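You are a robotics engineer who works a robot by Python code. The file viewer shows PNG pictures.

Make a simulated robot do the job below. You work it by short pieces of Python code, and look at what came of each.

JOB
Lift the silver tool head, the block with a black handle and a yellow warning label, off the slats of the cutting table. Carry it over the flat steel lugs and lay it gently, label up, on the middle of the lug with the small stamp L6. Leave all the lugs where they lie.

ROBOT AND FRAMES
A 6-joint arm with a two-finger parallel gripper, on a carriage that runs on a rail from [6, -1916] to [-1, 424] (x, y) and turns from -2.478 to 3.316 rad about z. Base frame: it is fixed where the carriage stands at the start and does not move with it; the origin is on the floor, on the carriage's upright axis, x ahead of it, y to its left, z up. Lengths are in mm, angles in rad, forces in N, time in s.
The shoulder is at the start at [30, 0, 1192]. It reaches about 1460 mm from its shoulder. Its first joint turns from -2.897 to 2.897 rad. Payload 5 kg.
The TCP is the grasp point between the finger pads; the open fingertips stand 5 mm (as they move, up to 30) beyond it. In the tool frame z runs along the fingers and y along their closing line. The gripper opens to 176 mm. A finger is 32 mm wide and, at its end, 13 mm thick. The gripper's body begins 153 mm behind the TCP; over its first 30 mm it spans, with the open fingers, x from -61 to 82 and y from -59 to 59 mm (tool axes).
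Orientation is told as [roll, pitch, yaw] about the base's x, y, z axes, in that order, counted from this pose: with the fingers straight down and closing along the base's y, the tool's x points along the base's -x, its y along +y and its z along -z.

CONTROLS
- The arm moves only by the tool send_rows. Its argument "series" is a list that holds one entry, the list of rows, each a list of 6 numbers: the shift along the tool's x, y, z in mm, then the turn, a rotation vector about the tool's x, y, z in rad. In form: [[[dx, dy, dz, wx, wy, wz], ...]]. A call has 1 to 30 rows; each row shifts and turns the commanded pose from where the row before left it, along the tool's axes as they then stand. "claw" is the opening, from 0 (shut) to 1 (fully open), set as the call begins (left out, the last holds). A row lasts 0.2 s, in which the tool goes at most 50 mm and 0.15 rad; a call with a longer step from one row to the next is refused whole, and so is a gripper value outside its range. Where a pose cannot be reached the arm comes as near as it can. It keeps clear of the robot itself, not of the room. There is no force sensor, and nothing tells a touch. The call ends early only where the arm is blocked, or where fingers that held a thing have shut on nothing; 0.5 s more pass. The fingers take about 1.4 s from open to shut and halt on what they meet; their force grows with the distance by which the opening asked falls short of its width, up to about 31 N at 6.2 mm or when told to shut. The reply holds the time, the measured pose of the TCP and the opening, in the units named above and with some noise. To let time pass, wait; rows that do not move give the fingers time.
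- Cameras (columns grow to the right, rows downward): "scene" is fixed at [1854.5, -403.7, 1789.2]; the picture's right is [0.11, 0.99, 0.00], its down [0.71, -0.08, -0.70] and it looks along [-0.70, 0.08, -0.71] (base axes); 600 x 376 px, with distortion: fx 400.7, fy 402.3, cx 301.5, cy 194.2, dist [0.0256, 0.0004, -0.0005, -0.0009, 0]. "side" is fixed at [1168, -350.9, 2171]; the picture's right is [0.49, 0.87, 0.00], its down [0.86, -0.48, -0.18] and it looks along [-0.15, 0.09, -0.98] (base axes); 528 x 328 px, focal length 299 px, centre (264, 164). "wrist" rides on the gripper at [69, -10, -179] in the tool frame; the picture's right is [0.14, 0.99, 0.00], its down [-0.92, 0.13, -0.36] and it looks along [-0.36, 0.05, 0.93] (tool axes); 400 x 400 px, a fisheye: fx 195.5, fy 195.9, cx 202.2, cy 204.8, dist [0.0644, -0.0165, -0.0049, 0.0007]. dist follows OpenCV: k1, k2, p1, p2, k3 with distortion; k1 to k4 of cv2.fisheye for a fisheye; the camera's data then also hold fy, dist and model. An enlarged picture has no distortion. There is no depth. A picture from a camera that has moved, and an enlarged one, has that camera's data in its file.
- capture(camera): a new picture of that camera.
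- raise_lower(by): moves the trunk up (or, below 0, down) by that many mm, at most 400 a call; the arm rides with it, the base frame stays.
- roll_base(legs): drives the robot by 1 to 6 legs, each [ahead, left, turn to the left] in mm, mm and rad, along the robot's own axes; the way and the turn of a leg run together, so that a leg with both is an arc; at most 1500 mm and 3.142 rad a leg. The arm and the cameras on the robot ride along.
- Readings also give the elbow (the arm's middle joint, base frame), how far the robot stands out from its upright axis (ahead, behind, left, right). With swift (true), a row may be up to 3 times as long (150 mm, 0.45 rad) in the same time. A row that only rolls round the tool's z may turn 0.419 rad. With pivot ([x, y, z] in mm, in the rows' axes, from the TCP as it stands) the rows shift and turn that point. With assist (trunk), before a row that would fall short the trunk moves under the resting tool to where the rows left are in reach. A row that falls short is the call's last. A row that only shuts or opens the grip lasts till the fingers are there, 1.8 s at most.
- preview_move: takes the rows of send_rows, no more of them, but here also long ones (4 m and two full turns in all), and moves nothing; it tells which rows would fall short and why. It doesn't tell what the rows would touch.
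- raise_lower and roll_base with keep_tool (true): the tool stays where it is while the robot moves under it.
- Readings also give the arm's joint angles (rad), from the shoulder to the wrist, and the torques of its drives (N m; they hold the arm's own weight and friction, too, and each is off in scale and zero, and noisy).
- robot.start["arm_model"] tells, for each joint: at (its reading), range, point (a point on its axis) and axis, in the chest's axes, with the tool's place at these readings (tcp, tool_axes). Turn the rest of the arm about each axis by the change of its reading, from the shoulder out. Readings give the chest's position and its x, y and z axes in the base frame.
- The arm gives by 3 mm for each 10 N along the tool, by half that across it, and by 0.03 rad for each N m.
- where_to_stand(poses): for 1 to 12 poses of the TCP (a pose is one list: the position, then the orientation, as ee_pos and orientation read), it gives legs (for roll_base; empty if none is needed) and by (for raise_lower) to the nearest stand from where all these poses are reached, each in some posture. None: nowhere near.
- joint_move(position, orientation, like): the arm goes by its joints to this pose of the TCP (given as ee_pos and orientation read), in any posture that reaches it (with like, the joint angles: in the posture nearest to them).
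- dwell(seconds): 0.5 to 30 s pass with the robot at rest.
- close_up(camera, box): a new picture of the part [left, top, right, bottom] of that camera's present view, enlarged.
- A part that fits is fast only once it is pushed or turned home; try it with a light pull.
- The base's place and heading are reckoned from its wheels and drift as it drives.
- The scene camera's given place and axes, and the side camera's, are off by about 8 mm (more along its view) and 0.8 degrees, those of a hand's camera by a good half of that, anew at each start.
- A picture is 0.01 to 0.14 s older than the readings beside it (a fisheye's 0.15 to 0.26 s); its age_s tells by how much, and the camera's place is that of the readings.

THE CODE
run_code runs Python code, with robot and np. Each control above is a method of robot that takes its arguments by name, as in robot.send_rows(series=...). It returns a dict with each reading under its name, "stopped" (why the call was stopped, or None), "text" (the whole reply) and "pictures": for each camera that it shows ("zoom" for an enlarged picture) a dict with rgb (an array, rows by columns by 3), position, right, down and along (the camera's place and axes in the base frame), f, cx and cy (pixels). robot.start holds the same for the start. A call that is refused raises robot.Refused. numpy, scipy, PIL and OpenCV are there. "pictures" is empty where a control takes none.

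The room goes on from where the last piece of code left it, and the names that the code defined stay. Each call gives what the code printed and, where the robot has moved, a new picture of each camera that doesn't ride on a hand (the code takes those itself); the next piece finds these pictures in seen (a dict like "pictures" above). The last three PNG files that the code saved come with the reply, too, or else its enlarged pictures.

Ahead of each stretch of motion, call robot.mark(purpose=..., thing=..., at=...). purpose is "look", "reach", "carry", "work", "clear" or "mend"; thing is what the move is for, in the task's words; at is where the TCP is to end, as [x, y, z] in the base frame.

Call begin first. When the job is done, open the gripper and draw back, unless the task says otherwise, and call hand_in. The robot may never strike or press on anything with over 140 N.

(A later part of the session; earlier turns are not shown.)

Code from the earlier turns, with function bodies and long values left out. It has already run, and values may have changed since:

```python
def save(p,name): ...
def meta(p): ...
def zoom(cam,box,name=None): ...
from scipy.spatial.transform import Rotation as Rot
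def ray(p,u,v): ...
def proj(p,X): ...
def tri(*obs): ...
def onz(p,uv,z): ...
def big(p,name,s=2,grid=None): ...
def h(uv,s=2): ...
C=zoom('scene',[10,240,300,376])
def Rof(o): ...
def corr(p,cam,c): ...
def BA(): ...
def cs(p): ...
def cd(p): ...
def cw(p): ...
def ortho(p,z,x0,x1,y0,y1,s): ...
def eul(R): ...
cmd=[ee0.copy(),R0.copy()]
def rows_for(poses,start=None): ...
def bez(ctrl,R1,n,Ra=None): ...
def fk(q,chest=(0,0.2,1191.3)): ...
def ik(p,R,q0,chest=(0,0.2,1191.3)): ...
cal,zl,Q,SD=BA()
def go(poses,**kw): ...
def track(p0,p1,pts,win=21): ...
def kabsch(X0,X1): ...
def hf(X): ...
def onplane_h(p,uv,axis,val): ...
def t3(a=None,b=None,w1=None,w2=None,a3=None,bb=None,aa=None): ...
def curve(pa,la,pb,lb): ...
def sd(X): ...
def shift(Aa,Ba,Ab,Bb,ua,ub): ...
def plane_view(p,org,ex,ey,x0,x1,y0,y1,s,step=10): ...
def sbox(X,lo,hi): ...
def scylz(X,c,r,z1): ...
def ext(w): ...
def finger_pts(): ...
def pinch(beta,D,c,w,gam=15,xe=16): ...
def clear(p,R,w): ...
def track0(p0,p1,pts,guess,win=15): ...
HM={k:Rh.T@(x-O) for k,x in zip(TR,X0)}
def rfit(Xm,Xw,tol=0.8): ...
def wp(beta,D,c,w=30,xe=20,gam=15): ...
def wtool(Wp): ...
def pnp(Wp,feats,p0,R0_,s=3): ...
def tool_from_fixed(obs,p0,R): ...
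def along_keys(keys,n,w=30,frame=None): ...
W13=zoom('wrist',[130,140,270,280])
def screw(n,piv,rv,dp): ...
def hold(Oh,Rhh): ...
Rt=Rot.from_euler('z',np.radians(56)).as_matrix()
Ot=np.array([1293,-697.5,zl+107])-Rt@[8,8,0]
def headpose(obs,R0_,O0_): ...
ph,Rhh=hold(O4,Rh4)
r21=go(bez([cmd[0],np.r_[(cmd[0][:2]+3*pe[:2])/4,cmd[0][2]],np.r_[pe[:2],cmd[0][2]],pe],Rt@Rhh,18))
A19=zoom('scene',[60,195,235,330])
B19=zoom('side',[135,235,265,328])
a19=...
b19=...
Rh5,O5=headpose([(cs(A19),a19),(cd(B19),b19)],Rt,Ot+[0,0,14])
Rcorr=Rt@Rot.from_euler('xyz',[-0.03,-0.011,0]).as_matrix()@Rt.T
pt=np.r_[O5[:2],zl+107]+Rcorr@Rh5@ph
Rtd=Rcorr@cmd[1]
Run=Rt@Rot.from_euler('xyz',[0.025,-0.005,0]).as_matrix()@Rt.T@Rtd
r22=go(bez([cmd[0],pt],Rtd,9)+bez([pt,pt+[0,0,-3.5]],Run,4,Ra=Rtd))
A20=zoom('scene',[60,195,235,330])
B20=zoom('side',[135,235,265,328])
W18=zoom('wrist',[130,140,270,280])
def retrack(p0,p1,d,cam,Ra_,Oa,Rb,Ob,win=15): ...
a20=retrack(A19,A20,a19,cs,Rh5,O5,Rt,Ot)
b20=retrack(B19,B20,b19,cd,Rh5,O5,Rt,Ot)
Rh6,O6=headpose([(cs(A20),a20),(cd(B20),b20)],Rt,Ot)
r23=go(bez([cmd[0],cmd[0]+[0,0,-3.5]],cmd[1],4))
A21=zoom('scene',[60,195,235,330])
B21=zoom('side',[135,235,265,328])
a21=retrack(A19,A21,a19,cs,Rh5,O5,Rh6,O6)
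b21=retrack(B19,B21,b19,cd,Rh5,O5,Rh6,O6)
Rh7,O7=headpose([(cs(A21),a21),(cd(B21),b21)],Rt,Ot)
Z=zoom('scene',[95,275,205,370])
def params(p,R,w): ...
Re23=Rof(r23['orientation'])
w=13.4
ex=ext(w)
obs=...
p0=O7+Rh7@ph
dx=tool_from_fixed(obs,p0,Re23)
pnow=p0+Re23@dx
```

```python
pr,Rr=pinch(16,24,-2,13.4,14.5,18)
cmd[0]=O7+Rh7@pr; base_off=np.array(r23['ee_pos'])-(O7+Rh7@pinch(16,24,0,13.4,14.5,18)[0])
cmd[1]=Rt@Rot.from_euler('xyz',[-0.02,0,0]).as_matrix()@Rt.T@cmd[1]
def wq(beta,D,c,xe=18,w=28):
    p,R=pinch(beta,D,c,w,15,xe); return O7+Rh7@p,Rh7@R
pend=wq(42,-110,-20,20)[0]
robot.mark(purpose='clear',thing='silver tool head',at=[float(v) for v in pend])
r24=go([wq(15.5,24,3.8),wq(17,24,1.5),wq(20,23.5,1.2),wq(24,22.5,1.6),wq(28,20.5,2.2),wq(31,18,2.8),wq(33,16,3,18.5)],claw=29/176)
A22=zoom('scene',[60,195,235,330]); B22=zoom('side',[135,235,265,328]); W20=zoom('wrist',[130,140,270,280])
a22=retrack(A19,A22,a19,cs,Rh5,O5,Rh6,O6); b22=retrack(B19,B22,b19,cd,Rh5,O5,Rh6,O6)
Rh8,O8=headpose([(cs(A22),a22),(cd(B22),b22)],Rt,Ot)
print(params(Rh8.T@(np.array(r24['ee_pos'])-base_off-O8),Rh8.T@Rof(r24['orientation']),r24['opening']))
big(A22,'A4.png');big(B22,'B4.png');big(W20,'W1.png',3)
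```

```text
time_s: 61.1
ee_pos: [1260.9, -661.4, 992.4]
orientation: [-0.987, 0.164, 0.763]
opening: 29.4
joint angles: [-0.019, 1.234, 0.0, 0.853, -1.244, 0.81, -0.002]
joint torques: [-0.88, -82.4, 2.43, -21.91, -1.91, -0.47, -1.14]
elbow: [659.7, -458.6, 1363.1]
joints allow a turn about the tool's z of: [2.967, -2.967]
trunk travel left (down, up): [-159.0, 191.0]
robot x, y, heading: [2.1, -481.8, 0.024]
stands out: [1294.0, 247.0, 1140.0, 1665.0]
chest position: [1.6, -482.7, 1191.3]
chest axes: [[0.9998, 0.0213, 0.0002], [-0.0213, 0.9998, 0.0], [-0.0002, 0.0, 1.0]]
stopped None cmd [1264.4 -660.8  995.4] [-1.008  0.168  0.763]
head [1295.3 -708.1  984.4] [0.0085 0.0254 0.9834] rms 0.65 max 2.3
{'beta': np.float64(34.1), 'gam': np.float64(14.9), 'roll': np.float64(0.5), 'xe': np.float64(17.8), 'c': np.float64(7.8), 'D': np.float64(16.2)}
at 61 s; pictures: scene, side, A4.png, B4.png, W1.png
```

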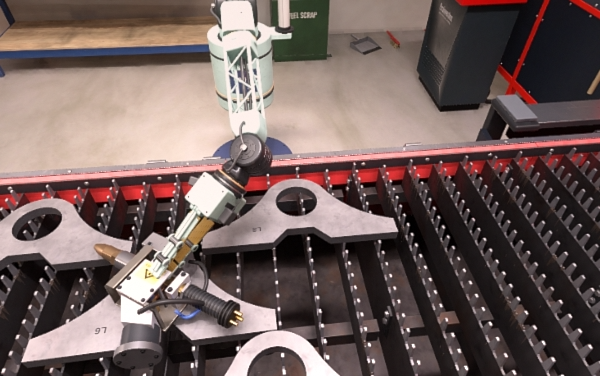

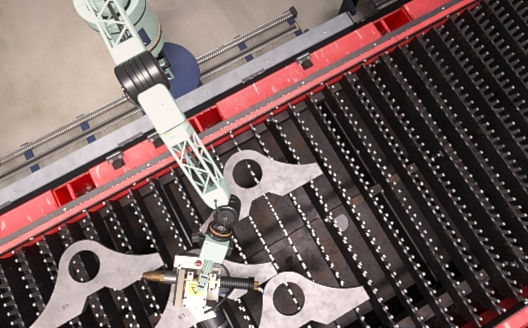

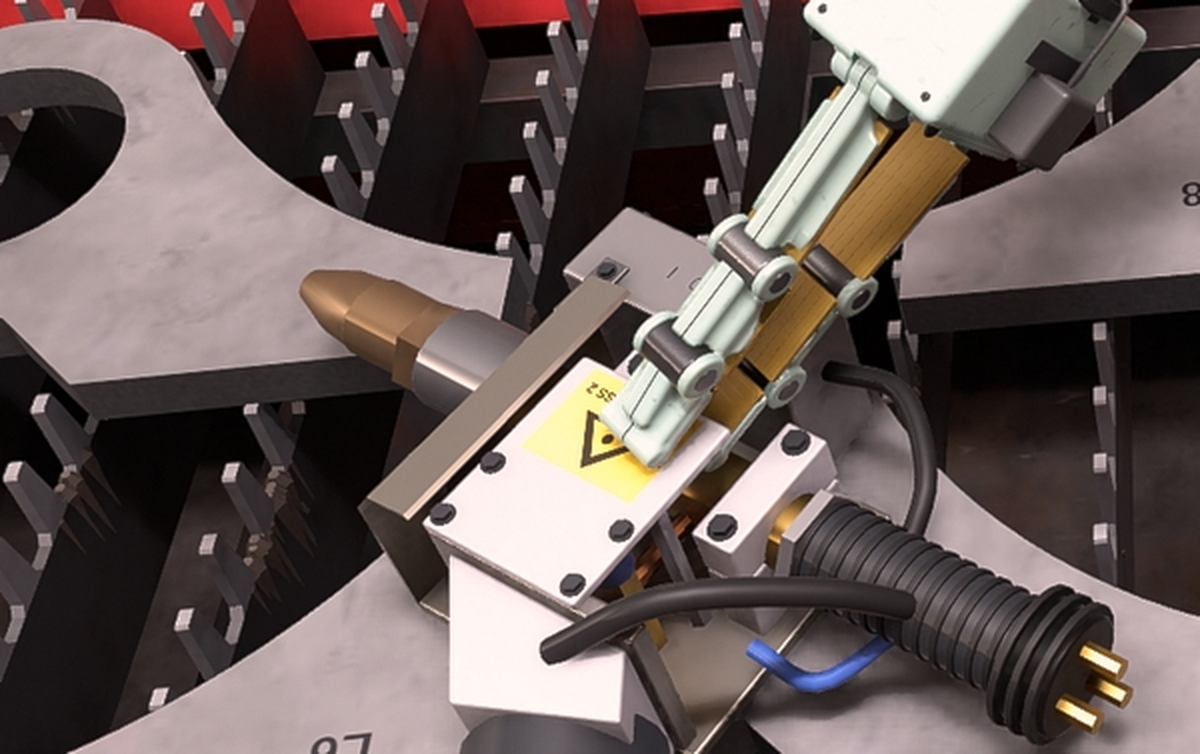

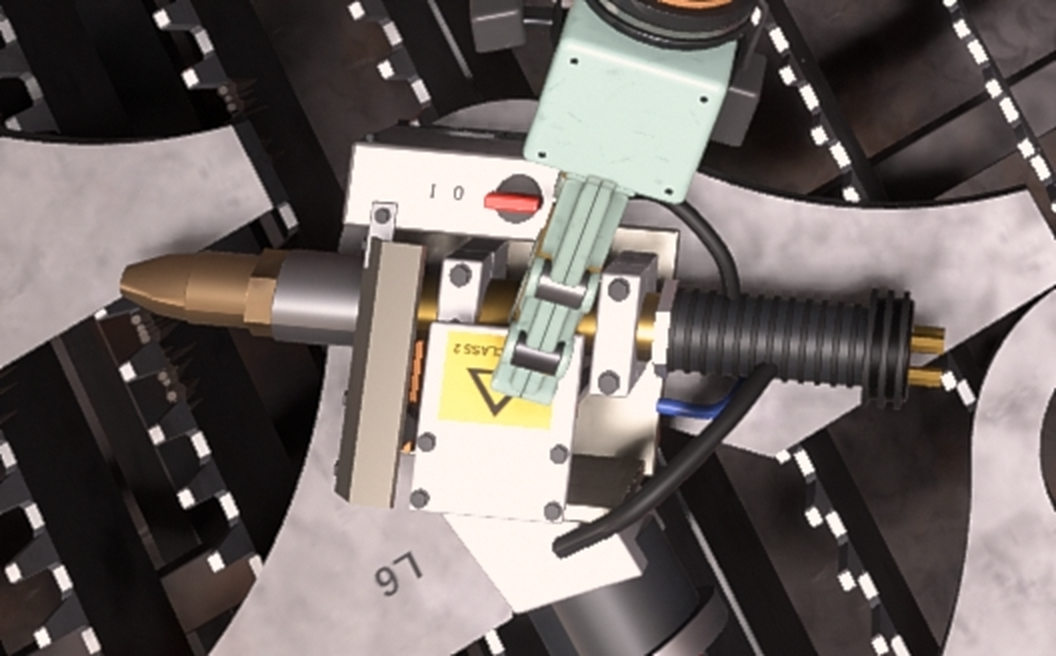

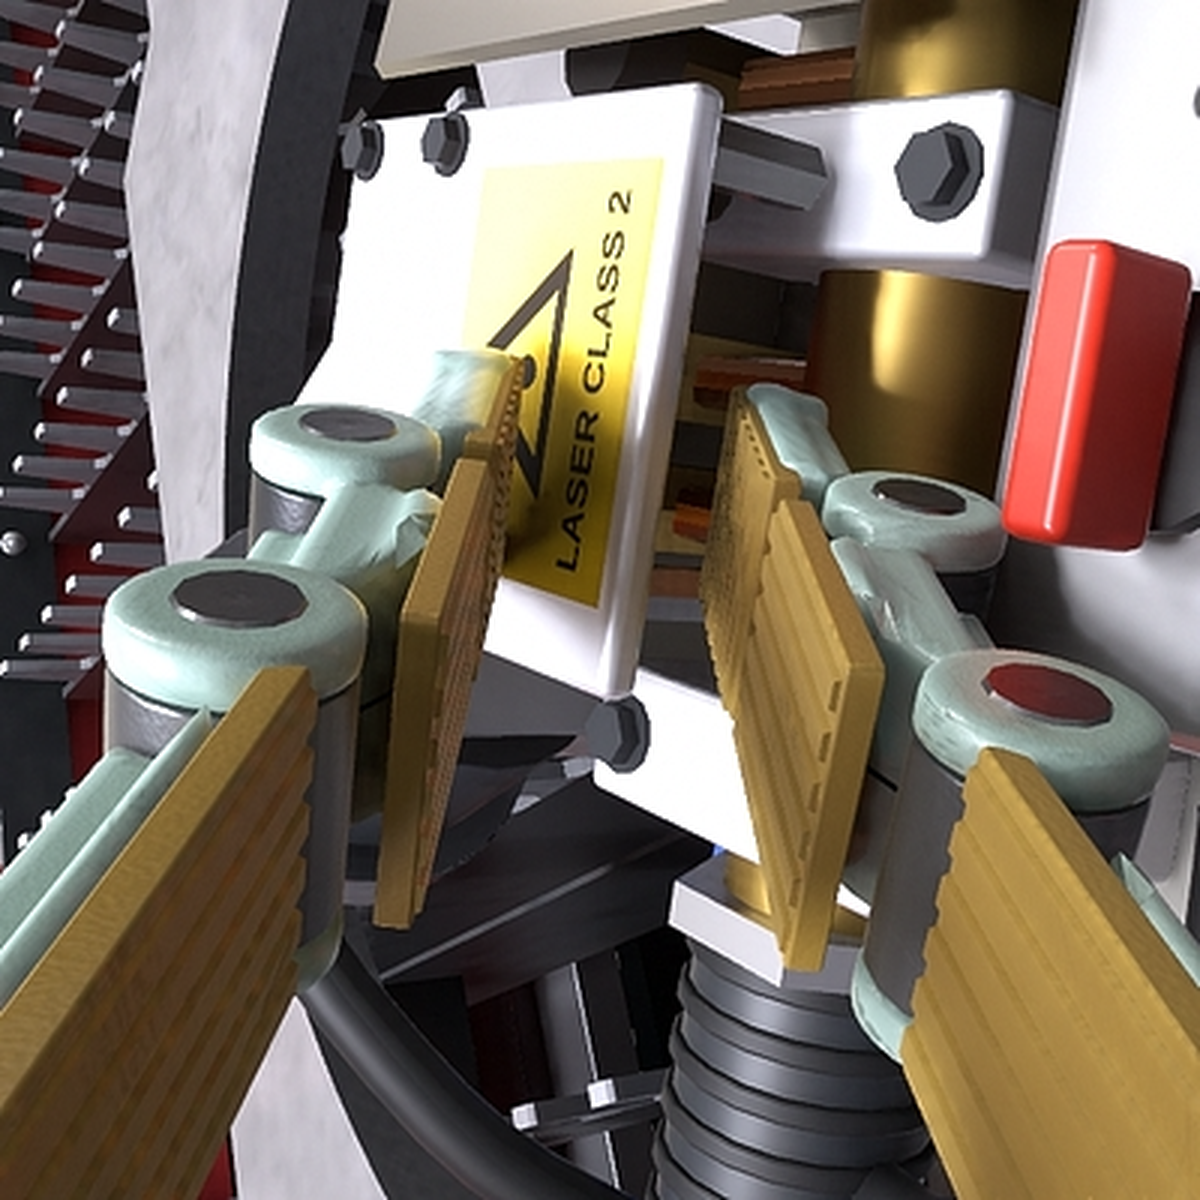

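```python
cmd[0]=np.array(r24['ee_pos'])-base_off; cmd[1]=Rof(r24['orientation'])
ks=[(35,15,4.5,19),(37,11,3.2,20.5),(39,3,3,21.5),(40,-10,2.5,22),(40,-28,-1,22),(40,-50,-10,22),(40,-70,-24,22)]
for k in ks: print(k,clear(*pinch(k[0],k[1],k[2],29.4,15,k[3]),29.4))
out=[wq(*k,w=29.4) for k in ks]
pfin=out[-1][0]+[-70,50,90]
robot.mark(purpose='clear',thing='silver tool head',at=[float(v) for v in pfin])
r25=go(out)
r26=go(bez([cmd[0],pfin],cmd[1],7),claw=1.0)
A23=zoom('scene',[60,195,235,330]); B23=zoom('side',[135,235,265,328])
a23=retrack(A19,A23,a19,cs,Rh5,O5,Rh6,O6); b23=retrack(B19,B23,b19,cd,Rh5,O5,Rh6,O6)
Rh9,O9=headpose([(cs(A23),a23),(cd(B23),b23)],Rt,Ot); print('body centre',O9+Rh9@[8,8,-55])
C2=zoom('scene',[10,240,300,376]); ul=[h(u) for u in [(52,636),(82,545),(1095,427),(1102,508),(499,142),(793,111)]]
print('lug corner shift px',(track(C,C2,ul,11)-ul).round(1).tolist())
big(C2,'A4.png');big(B23,'B4.png')
```

```text
(35, 15, 4.5, 19) {'low-plate': 4.5, 'low-box': 4.0, 'low-knob': 6.5, 'low-tube': 6.9, 'low-clamp': 8.9, 'up-plate': 4.7}
(37, 11, 3.2, 20.5) {'low-plate': 3.2, 'low-box': 8.5, 'low-knob': 6.6, 'low-clamp': 9.2, 'up-plate': 7.0}
(39, 3, 3, 21.5) {'low-plate': 3.0, 'low-knob': 7.1, 'low-clamp': 9.3}
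(40, -10, 2.5, 22) {'low-plate': 5.8}
(40, -28, -1, 22) {}
(40, -50, -10, 22) {}
(40, -70, -24, 22) {}
time_s: 62.9
ee_pos: [1244.3, -612.0, 1066.9]
orientation: [-0.887, 0.198, 0.784]
opening: 28.8
joint angles: [-0.056, 1.15, 0.0, 0.822, -1.023, 0.904, -0.241]
joint torques: [0.84, -87.59, 2.12, -24.42, -3.06, -0.4, -1.0]
elbow: [639.3, -434.0, 1414.7]
joints allow a turn about the tool's z of: [3.142, -2.793]
trunk travel left (down, up): [-159.0, 191.0]
robot x, y, heading: [2.1, -481.8, 0.024]
stands out: [1278.0, 247.0, 1140.0, 1665.0]
chest position: [1.8, -483.4, 1190.9]
chest axes: [[0.9998, 0.0212, -0.0003], [-0.0212, 0.9998, 0.0], [0.0003, 0.0, 1.0]]
stopped None cmd [1243.7 -613.7 1070.1] [-0.887  0.194  0.781]
time_s: 64.9
ee_pos: [1171.4, -566.7, 1156.6]
orientation: [-0.887, 0.203, 0.783]
opening: 175.4
joint angles: [-0.108, 0.953, 0.0, 1.079, -1.058, 0.918, -0.15]
joint torques: [0.88, -78.13, 1.66, -24.08, -2.81, -0.01, -1.06]
elbow: [578.8, -409.7, 1533.5]
joints allow a turn about the tool's z of: [3.142, -2.793]
trunk travel left (down, up): [-159.0, 191.0]
robot x, y, heading: [2.1, -481.8, 0.024]
stands out: [1237.0, 247.0, 1140.0, 1665.0]
chest position: [1.3, -483.4, 1190.9]
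chest axes: [[0.9998, 0.0212, 0.0002], [-0.0212, 0.9998, 0.0], [-0.0002, 0.0, 1.0]]
stopped None cmd [1173.7 -563.7 1160.1] [-0.887  0.194  0.781]
head [1295.3 -708.2  984.3] [0.0098 0.0256 0.9834] rms 0.66 max 2.2
body centre [1291.88660613 -697.93879917  929.20329265]
lug corner shift px [[-0.0, 0.0], [0.0, 0.0], [0.0, 0.0], [-0.0, -0.0], [-0.0, 0.0], [0.1, 0.1]]
at 65 s; pictures: scene, side, A4.png, B4.png
```

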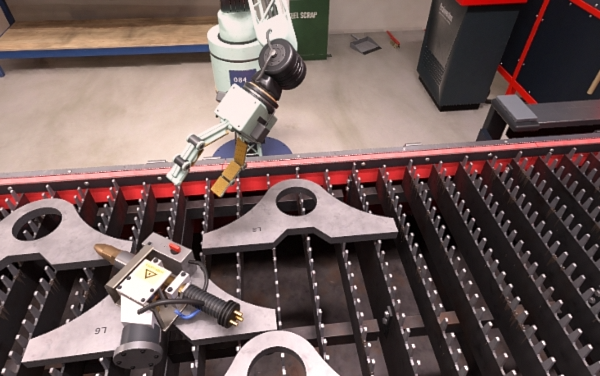

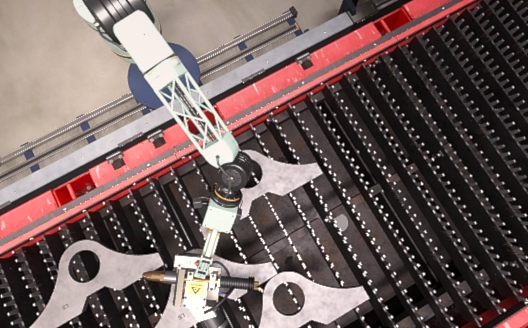

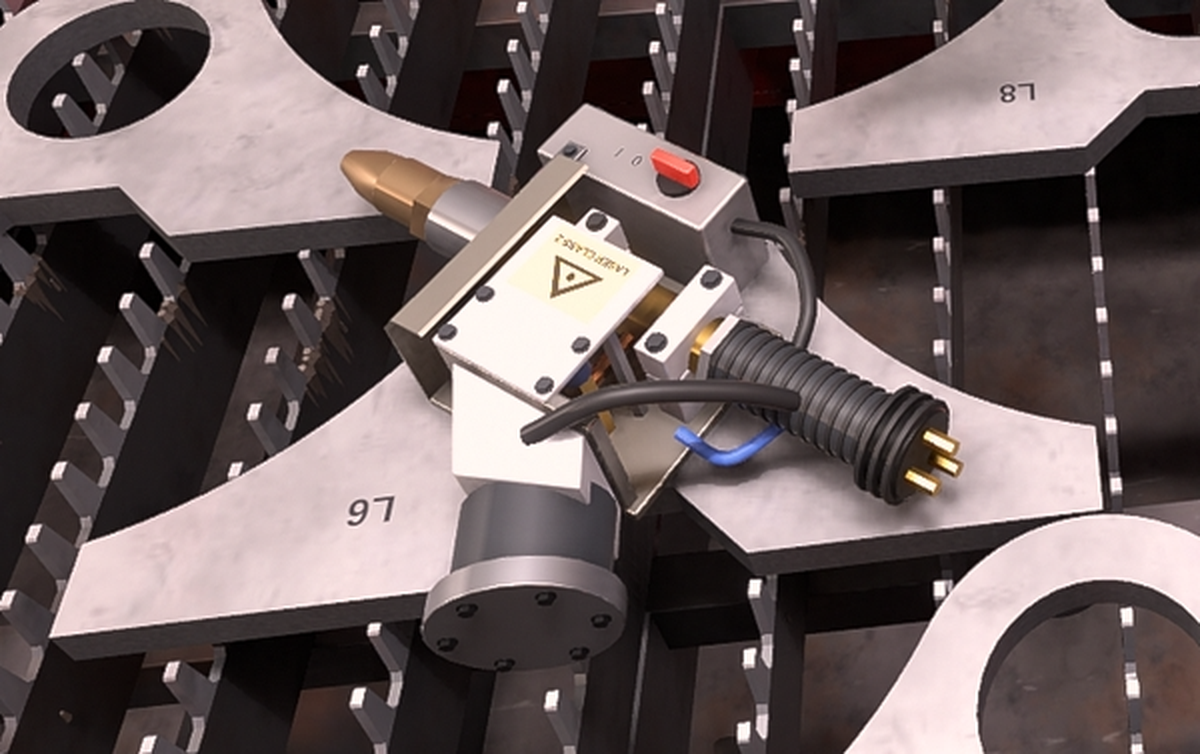

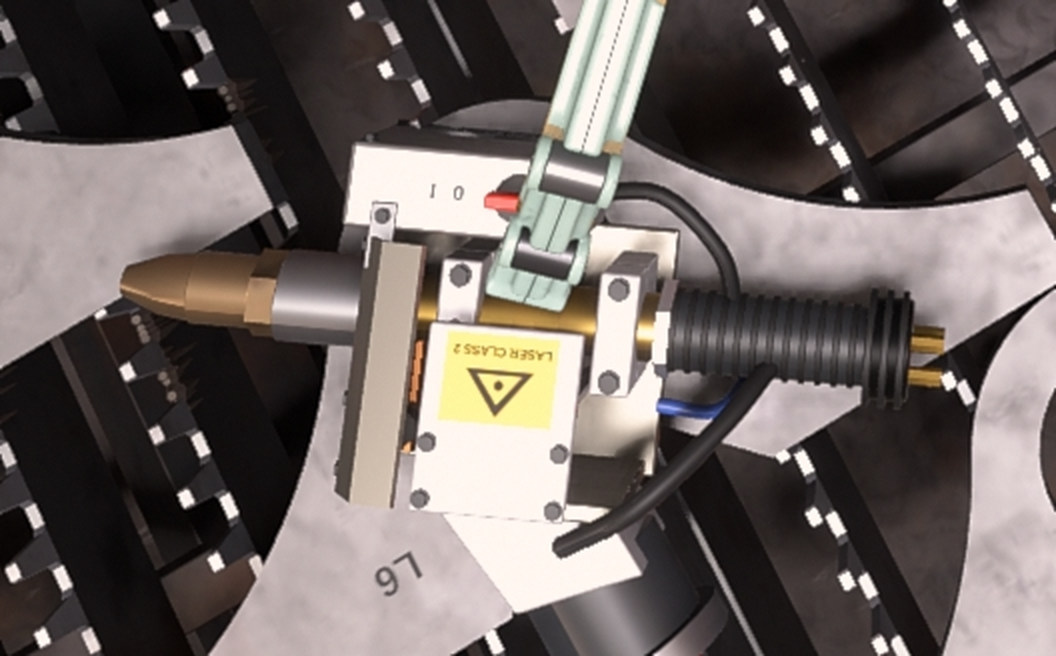

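Request:
hand_in()

```text
Handed in.
```

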